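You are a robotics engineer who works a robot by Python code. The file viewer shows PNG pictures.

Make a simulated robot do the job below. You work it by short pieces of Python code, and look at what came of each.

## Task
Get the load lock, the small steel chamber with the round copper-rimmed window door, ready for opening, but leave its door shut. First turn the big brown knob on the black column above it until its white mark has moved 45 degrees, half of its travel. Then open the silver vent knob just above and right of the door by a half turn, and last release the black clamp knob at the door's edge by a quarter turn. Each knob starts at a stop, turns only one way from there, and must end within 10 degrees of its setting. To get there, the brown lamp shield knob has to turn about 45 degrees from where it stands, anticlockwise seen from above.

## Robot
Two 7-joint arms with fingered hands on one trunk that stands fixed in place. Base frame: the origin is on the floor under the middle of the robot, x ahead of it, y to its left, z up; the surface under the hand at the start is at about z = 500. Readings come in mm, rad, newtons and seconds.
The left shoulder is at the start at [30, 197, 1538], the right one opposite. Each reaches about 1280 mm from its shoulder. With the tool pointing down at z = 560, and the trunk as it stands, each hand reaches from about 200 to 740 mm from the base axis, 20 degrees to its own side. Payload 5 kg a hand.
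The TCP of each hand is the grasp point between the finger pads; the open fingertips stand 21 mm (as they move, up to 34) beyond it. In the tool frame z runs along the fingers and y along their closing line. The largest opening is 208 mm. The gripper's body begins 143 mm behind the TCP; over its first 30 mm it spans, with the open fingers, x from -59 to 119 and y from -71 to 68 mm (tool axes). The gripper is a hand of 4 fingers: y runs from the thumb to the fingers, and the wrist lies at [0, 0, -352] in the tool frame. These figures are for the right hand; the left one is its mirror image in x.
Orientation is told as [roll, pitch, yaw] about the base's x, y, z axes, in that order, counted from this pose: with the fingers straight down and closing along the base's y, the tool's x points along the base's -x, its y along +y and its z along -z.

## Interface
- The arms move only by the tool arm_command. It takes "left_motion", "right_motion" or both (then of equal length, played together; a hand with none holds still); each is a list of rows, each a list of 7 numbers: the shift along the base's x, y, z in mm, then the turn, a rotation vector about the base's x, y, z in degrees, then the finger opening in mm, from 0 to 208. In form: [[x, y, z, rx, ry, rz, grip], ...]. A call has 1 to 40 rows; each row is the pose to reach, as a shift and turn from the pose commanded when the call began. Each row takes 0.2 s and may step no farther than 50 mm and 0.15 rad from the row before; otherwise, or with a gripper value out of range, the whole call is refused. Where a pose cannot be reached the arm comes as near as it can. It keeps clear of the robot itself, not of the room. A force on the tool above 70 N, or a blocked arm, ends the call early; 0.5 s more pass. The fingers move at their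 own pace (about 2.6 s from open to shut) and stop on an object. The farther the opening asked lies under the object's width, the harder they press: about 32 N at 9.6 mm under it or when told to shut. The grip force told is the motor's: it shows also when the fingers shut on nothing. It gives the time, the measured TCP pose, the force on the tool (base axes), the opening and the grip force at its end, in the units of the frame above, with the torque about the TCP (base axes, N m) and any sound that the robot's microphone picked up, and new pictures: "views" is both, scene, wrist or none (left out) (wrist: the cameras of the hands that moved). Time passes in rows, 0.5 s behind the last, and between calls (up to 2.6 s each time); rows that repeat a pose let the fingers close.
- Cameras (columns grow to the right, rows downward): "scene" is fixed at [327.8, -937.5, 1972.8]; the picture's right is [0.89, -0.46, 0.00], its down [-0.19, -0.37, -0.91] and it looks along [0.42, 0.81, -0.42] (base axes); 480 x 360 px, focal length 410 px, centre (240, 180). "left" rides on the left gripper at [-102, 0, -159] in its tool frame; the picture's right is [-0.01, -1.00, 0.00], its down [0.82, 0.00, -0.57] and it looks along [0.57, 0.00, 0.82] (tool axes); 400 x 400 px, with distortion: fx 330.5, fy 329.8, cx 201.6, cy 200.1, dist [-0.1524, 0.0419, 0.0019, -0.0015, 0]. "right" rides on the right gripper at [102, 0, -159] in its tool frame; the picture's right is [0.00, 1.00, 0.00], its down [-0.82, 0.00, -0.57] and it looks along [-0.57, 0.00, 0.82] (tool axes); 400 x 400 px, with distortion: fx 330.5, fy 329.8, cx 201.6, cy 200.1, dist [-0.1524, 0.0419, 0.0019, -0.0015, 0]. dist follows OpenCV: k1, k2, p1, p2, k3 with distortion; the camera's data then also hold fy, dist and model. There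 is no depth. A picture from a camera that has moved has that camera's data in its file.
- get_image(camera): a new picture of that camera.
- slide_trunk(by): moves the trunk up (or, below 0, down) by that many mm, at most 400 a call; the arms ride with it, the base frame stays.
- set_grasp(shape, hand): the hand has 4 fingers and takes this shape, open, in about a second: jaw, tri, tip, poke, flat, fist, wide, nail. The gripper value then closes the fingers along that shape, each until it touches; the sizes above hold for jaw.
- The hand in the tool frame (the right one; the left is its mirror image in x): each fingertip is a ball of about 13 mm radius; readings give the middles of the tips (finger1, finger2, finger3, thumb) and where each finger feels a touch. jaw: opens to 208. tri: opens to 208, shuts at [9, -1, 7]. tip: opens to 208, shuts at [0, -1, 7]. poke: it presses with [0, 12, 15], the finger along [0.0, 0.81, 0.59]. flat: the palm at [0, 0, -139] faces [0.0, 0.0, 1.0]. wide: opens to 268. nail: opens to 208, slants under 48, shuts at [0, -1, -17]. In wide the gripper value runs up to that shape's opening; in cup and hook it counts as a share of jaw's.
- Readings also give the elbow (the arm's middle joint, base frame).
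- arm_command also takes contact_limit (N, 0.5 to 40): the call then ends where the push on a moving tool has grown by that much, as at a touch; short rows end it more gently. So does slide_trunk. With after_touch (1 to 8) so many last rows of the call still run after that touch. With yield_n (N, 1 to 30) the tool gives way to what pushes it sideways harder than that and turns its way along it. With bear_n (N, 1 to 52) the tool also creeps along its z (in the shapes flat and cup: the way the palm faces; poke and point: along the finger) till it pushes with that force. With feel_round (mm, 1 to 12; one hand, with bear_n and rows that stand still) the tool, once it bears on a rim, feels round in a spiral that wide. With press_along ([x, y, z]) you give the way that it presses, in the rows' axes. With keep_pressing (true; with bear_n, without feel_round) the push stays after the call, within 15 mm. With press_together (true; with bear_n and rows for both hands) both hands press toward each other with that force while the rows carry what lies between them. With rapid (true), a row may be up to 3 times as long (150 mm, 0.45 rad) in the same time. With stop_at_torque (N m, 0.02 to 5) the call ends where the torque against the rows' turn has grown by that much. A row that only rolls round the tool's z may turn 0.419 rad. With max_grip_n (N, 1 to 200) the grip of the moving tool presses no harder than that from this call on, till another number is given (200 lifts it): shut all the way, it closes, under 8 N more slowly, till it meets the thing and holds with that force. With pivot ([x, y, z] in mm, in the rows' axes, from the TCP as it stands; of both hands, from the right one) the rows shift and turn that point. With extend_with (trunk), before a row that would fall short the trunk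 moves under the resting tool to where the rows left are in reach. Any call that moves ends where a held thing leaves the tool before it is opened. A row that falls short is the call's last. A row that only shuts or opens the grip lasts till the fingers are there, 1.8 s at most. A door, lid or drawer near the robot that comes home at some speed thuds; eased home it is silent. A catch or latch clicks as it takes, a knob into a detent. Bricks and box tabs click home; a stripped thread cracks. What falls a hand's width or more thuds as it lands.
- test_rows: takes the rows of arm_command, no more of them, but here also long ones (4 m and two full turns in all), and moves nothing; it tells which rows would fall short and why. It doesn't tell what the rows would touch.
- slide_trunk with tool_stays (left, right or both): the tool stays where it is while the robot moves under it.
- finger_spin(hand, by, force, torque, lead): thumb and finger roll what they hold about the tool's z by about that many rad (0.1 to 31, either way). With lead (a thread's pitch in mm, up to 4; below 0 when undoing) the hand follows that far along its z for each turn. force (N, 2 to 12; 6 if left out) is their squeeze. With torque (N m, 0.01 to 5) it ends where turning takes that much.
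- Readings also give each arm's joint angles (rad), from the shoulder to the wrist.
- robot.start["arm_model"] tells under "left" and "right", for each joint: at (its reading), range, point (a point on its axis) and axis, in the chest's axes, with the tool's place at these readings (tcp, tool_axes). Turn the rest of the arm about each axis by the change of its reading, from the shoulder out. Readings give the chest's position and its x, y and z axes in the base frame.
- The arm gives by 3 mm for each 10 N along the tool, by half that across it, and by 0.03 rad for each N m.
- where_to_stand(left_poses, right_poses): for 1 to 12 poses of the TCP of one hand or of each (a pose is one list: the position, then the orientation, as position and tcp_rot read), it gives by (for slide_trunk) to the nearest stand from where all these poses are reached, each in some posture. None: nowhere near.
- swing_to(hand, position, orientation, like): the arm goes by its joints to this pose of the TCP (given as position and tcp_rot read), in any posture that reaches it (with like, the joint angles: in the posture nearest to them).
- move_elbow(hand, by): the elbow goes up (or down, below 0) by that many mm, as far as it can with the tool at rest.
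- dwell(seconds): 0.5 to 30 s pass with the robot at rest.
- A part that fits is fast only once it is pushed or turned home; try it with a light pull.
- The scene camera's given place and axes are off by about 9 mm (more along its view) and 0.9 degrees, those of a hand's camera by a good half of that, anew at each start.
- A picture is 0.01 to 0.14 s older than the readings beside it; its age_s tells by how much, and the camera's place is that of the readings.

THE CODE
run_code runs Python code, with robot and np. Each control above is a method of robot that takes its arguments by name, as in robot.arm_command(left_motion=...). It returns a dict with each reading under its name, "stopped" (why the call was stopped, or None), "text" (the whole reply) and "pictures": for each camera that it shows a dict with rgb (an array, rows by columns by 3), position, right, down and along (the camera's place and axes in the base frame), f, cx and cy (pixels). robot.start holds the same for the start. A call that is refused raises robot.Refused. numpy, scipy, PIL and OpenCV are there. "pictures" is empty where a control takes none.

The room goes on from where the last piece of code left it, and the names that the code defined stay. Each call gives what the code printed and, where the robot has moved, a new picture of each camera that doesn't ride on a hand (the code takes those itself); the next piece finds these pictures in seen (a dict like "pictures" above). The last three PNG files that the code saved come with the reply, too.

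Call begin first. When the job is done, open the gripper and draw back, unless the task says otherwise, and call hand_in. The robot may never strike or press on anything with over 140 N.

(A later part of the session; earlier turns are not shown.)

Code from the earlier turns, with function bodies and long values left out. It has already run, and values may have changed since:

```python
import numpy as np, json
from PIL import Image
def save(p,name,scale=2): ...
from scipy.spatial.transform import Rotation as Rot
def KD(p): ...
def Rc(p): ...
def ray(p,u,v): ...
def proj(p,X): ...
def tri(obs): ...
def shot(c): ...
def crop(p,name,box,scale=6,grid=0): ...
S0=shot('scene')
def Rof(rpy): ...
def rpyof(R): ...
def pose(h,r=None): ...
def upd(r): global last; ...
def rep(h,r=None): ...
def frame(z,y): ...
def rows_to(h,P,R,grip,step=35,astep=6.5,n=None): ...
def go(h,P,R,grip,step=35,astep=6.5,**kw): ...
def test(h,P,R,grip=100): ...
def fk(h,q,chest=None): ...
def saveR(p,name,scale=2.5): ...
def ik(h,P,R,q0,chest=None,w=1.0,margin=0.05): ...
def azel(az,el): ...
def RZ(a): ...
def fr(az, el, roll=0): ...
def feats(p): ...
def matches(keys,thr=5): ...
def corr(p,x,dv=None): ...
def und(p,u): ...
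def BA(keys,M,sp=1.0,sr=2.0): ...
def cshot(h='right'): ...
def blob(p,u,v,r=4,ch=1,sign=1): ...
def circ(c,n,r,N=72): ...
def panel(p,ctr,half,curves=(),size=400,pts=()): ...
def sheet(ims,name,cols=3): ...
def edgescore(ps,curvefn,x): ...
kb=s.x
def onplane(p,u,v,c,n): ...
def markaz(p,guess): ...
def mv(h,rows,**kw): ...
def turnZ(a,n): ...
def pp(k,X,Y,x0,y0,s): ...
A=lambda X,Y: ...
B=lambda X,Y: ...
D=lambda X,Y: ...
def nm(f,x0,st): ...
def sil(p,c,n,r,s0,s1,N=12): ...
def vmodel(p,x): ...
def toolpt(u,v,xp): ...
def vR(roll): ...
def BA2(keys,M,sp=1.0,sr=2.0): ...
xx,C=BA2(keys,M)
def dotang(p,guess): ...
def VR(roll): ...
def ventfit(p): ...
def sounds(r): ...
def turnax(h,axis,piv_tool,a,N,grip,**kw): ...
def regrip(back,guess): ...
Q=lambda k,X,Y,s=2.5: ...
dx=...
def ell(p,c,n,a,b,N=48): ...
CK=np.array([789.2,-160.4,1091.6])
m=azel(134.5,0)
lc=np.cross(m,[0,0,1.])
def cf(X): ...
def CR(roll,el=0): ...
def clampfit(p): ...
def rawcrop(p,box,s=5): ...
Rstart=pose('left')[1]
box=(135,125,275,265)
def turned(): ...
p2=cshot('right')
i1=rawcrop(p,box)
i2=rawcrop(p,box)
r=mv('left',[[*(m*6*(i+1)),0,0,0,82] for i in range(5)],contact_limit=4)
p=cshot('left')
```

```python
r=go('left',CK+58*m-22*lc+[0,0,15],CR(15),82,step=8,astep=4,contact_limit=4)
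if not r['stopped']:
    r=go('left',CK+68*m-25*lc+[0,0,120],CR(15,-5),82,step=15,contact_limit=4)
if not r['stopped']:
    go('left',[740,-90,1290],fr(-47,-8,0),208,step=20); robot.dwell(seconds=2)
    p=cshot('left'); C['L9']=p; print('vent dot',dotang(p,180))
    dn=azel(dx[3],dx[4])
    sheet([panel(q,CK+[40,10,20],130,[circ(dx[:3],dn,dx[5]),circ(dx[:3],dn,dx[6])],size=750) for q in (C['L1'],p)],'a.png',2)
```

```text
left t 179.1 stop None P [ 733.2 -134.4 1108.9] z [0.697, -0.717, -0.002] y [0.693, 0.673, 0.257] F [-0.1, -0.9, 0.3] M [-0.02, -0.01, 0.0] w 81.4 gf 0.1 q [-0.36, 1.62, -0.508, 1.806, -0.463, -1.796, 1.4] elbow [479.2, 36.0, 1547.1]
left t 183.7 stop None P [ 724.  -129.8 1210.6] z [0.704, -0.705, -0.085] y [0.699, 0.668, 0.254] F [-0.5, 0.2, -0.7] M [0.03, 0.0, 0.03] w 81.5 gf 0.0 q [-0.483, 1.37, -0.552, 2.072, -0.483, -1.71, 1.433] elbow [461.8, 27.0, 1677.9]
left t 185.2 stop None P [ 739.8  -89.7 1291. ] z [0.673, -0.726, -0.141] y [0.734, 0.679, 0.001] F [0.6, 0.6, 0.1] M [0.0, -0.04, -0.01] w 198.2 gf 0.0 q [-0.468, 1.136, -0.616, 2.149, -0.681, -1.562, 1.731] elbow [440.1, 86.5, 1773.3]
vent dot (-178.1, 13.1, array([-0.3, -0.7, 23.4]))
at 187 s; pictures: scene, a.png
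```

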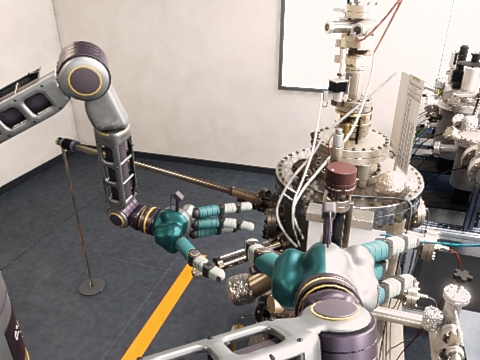

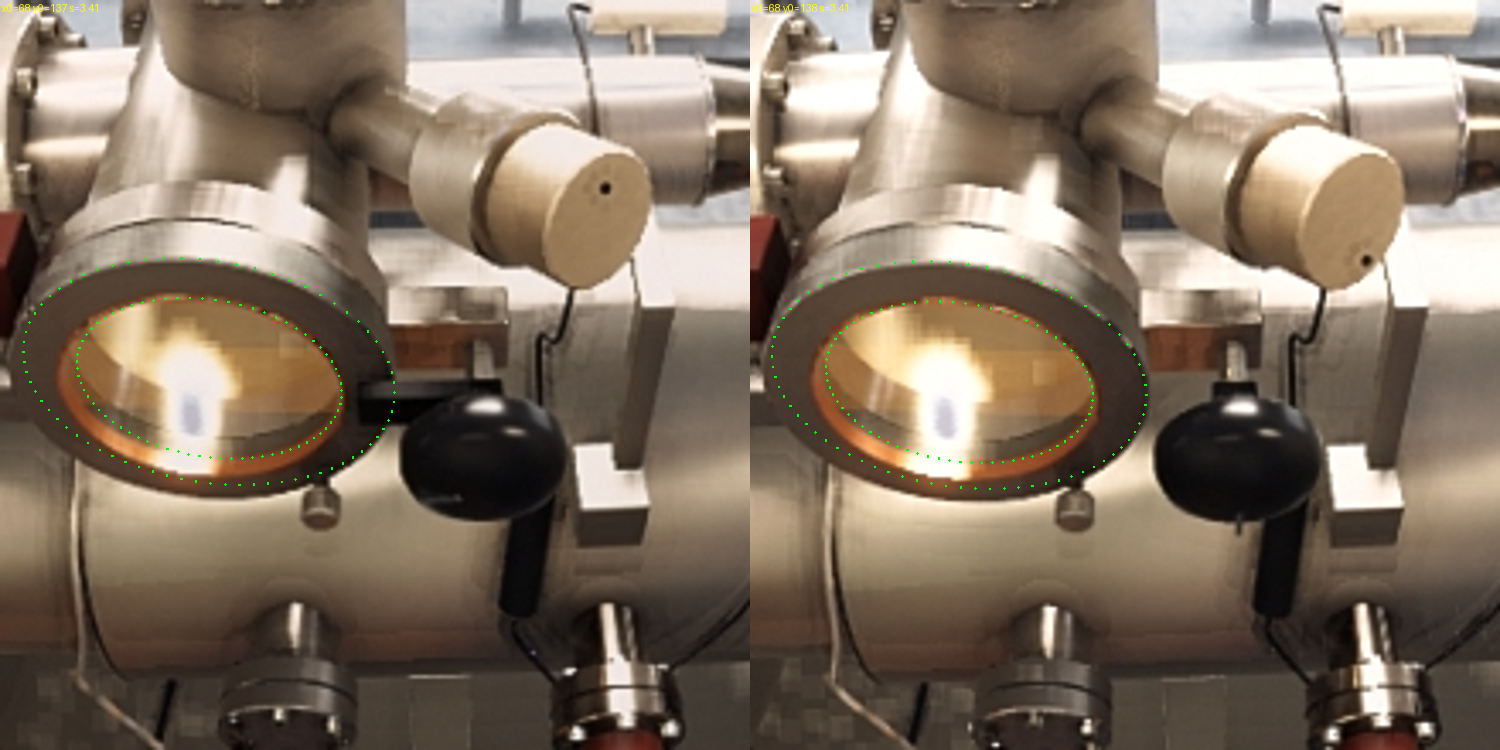

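```python
go('left',[700,40,1480],fr(-25,-35,0),208,step=25)
go('left',[640,120,1600],fr(-10,-60,0),208,step=25)
go('right',[780,-340,1640],fr(30,-22,180),208,step=25); robot.dwell(seconds=1)
p=cshot('right'); print('brown mark',markaz(p,180))
sheet([panel(q,kb[:3]-[0,0,15],80,size=500) for q in (C['R6'],p)],'a.png',2)
go('right',[660,-400,1720],fr(20,-45,180),208,step=25)
r=upd(robot.dwell(seconds=2)); print(r['left_contact_force'],r['right_contact_force'],r['left_gripper_width'],r['right_gripper_width'],sounds(r))
S1=shot('scene')
Image.fromarray(np.hstack([S0['rgb'],S1['rgb']]).astype('uint8')).resize((1920,720),Image.BICUBIC).save('b.png')
```

```text
left t 190.3 stop None P [ 698.3   40.9 1480.9] z [0.743, -0.35, -0.571] y [0.428, 0.904, 0.003] F [0.6, 0.2, 0.2] M [0.01, -0.02, -0.02] w 208.1 gf 0.1 q [-1.049, 0.328, -0.974, 2.379, -0.661, -0.391, 1.927] elbow [148.7, 221.5, 2019.4]
left t 192.1 stop None P [ 642.1  118.9 1599.5] z [0.495, -0.087, -0.864] y [0.17, 0.985, -0.002] F [-0.1, 0.5, 0.2] M [-0.07, 0.04, -0.05] w 208.1 gf 0.2 q [-1.339, 0.021, -0.993, 2.03, -0.55, 0.74, 2.0] elbow [72.9, 338.1, 2012.6]
right t 193.9 stop None P [ 779.7 -337.2 1639. ] z [0.807, 0.453, -0.38] y [0.491, -0.871, 0.005] F [0.6, 0.3, -0.8] M [-0.03, -0.07, 0.02] w 207.7 gf 0.0 q [1.618, 0.536, 1.571, 1.936, 0.096, 0.293, 0.463] elbow [60.2, -568.8, 1857.1]
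brown mark (np.float64(179.59364852647988), np.float64(28.33766833688035), array([ 971.8, -231.9,   36.4]))
right t 197.4 stop None P [ 658.8 -402.9 1720.1] z [0.667, 0.25, -0.702] y [0.345, -0.939, -0.007] F [-0.6, 0.3, -0.6] M [-0.04, -0.05, -0.08] w 207.7 gf 0.0 q [2.255, 0.321, 2.218, 1.801, -0.258, 0.805, 1.084] elbow [-25.0, -467.9, 1950.4]
[-0.5, 0.0, 0.3] [0.7, 0.1, 0.3] 208.1 207.7 []
at 199 s; pictures: scene, a.png, b.png
```

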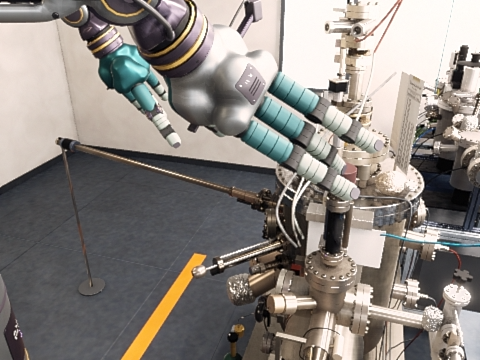

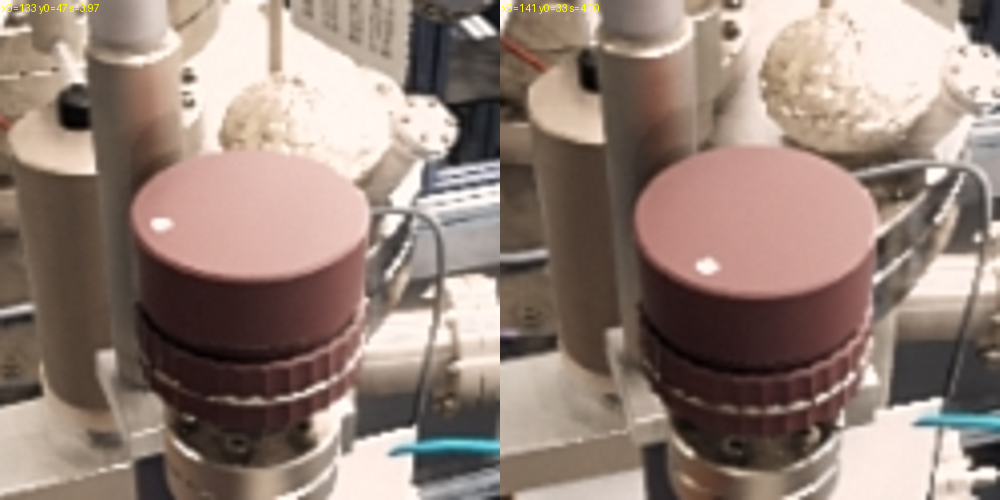

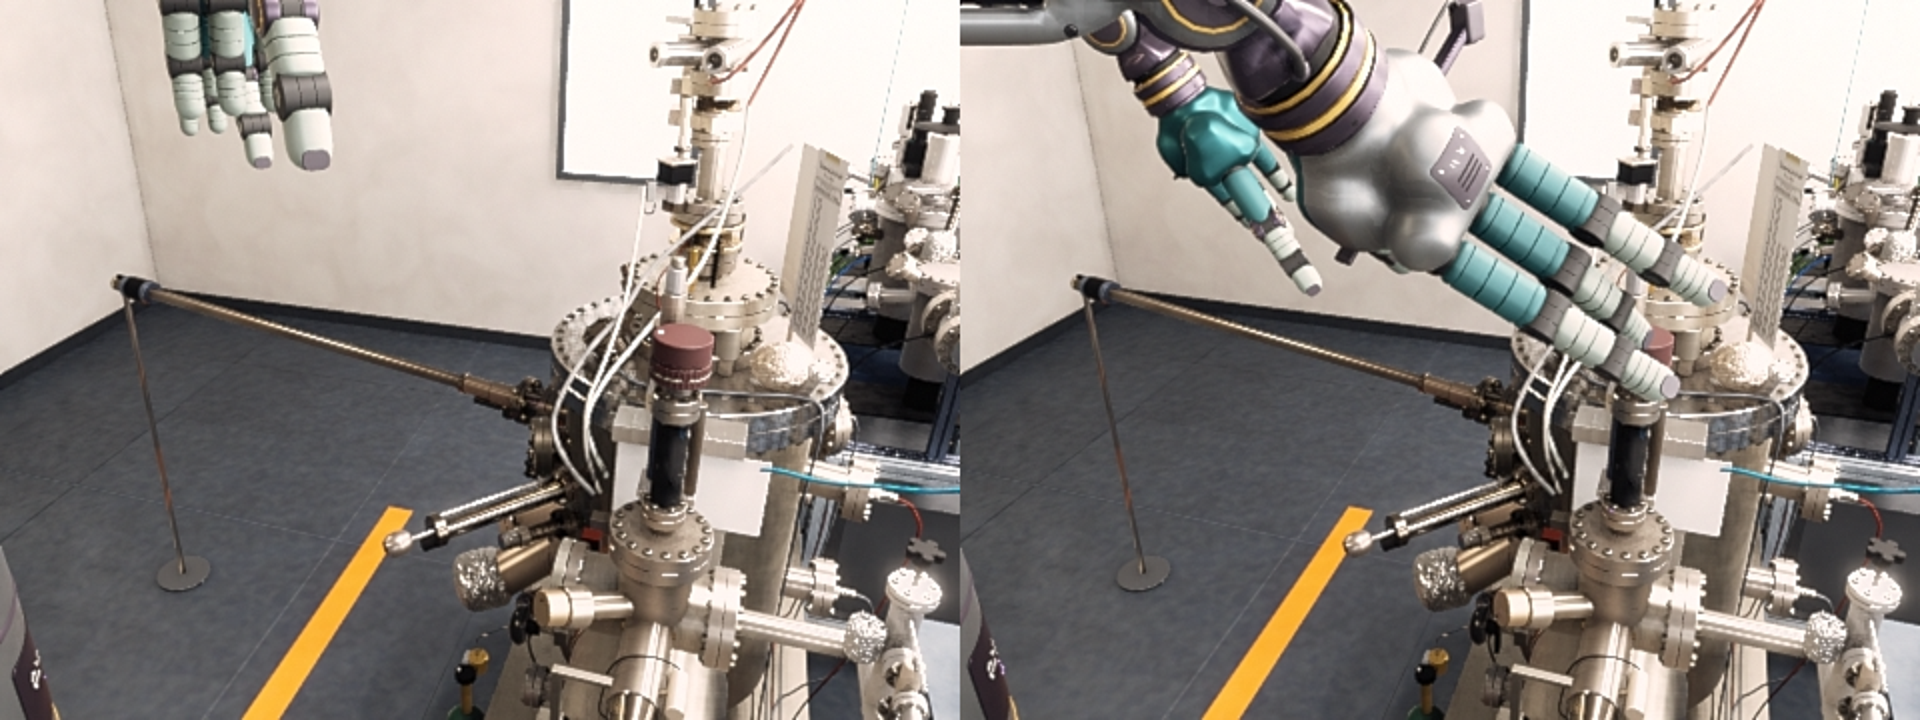

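Request:
hand_in()

```text
Handed in.
```

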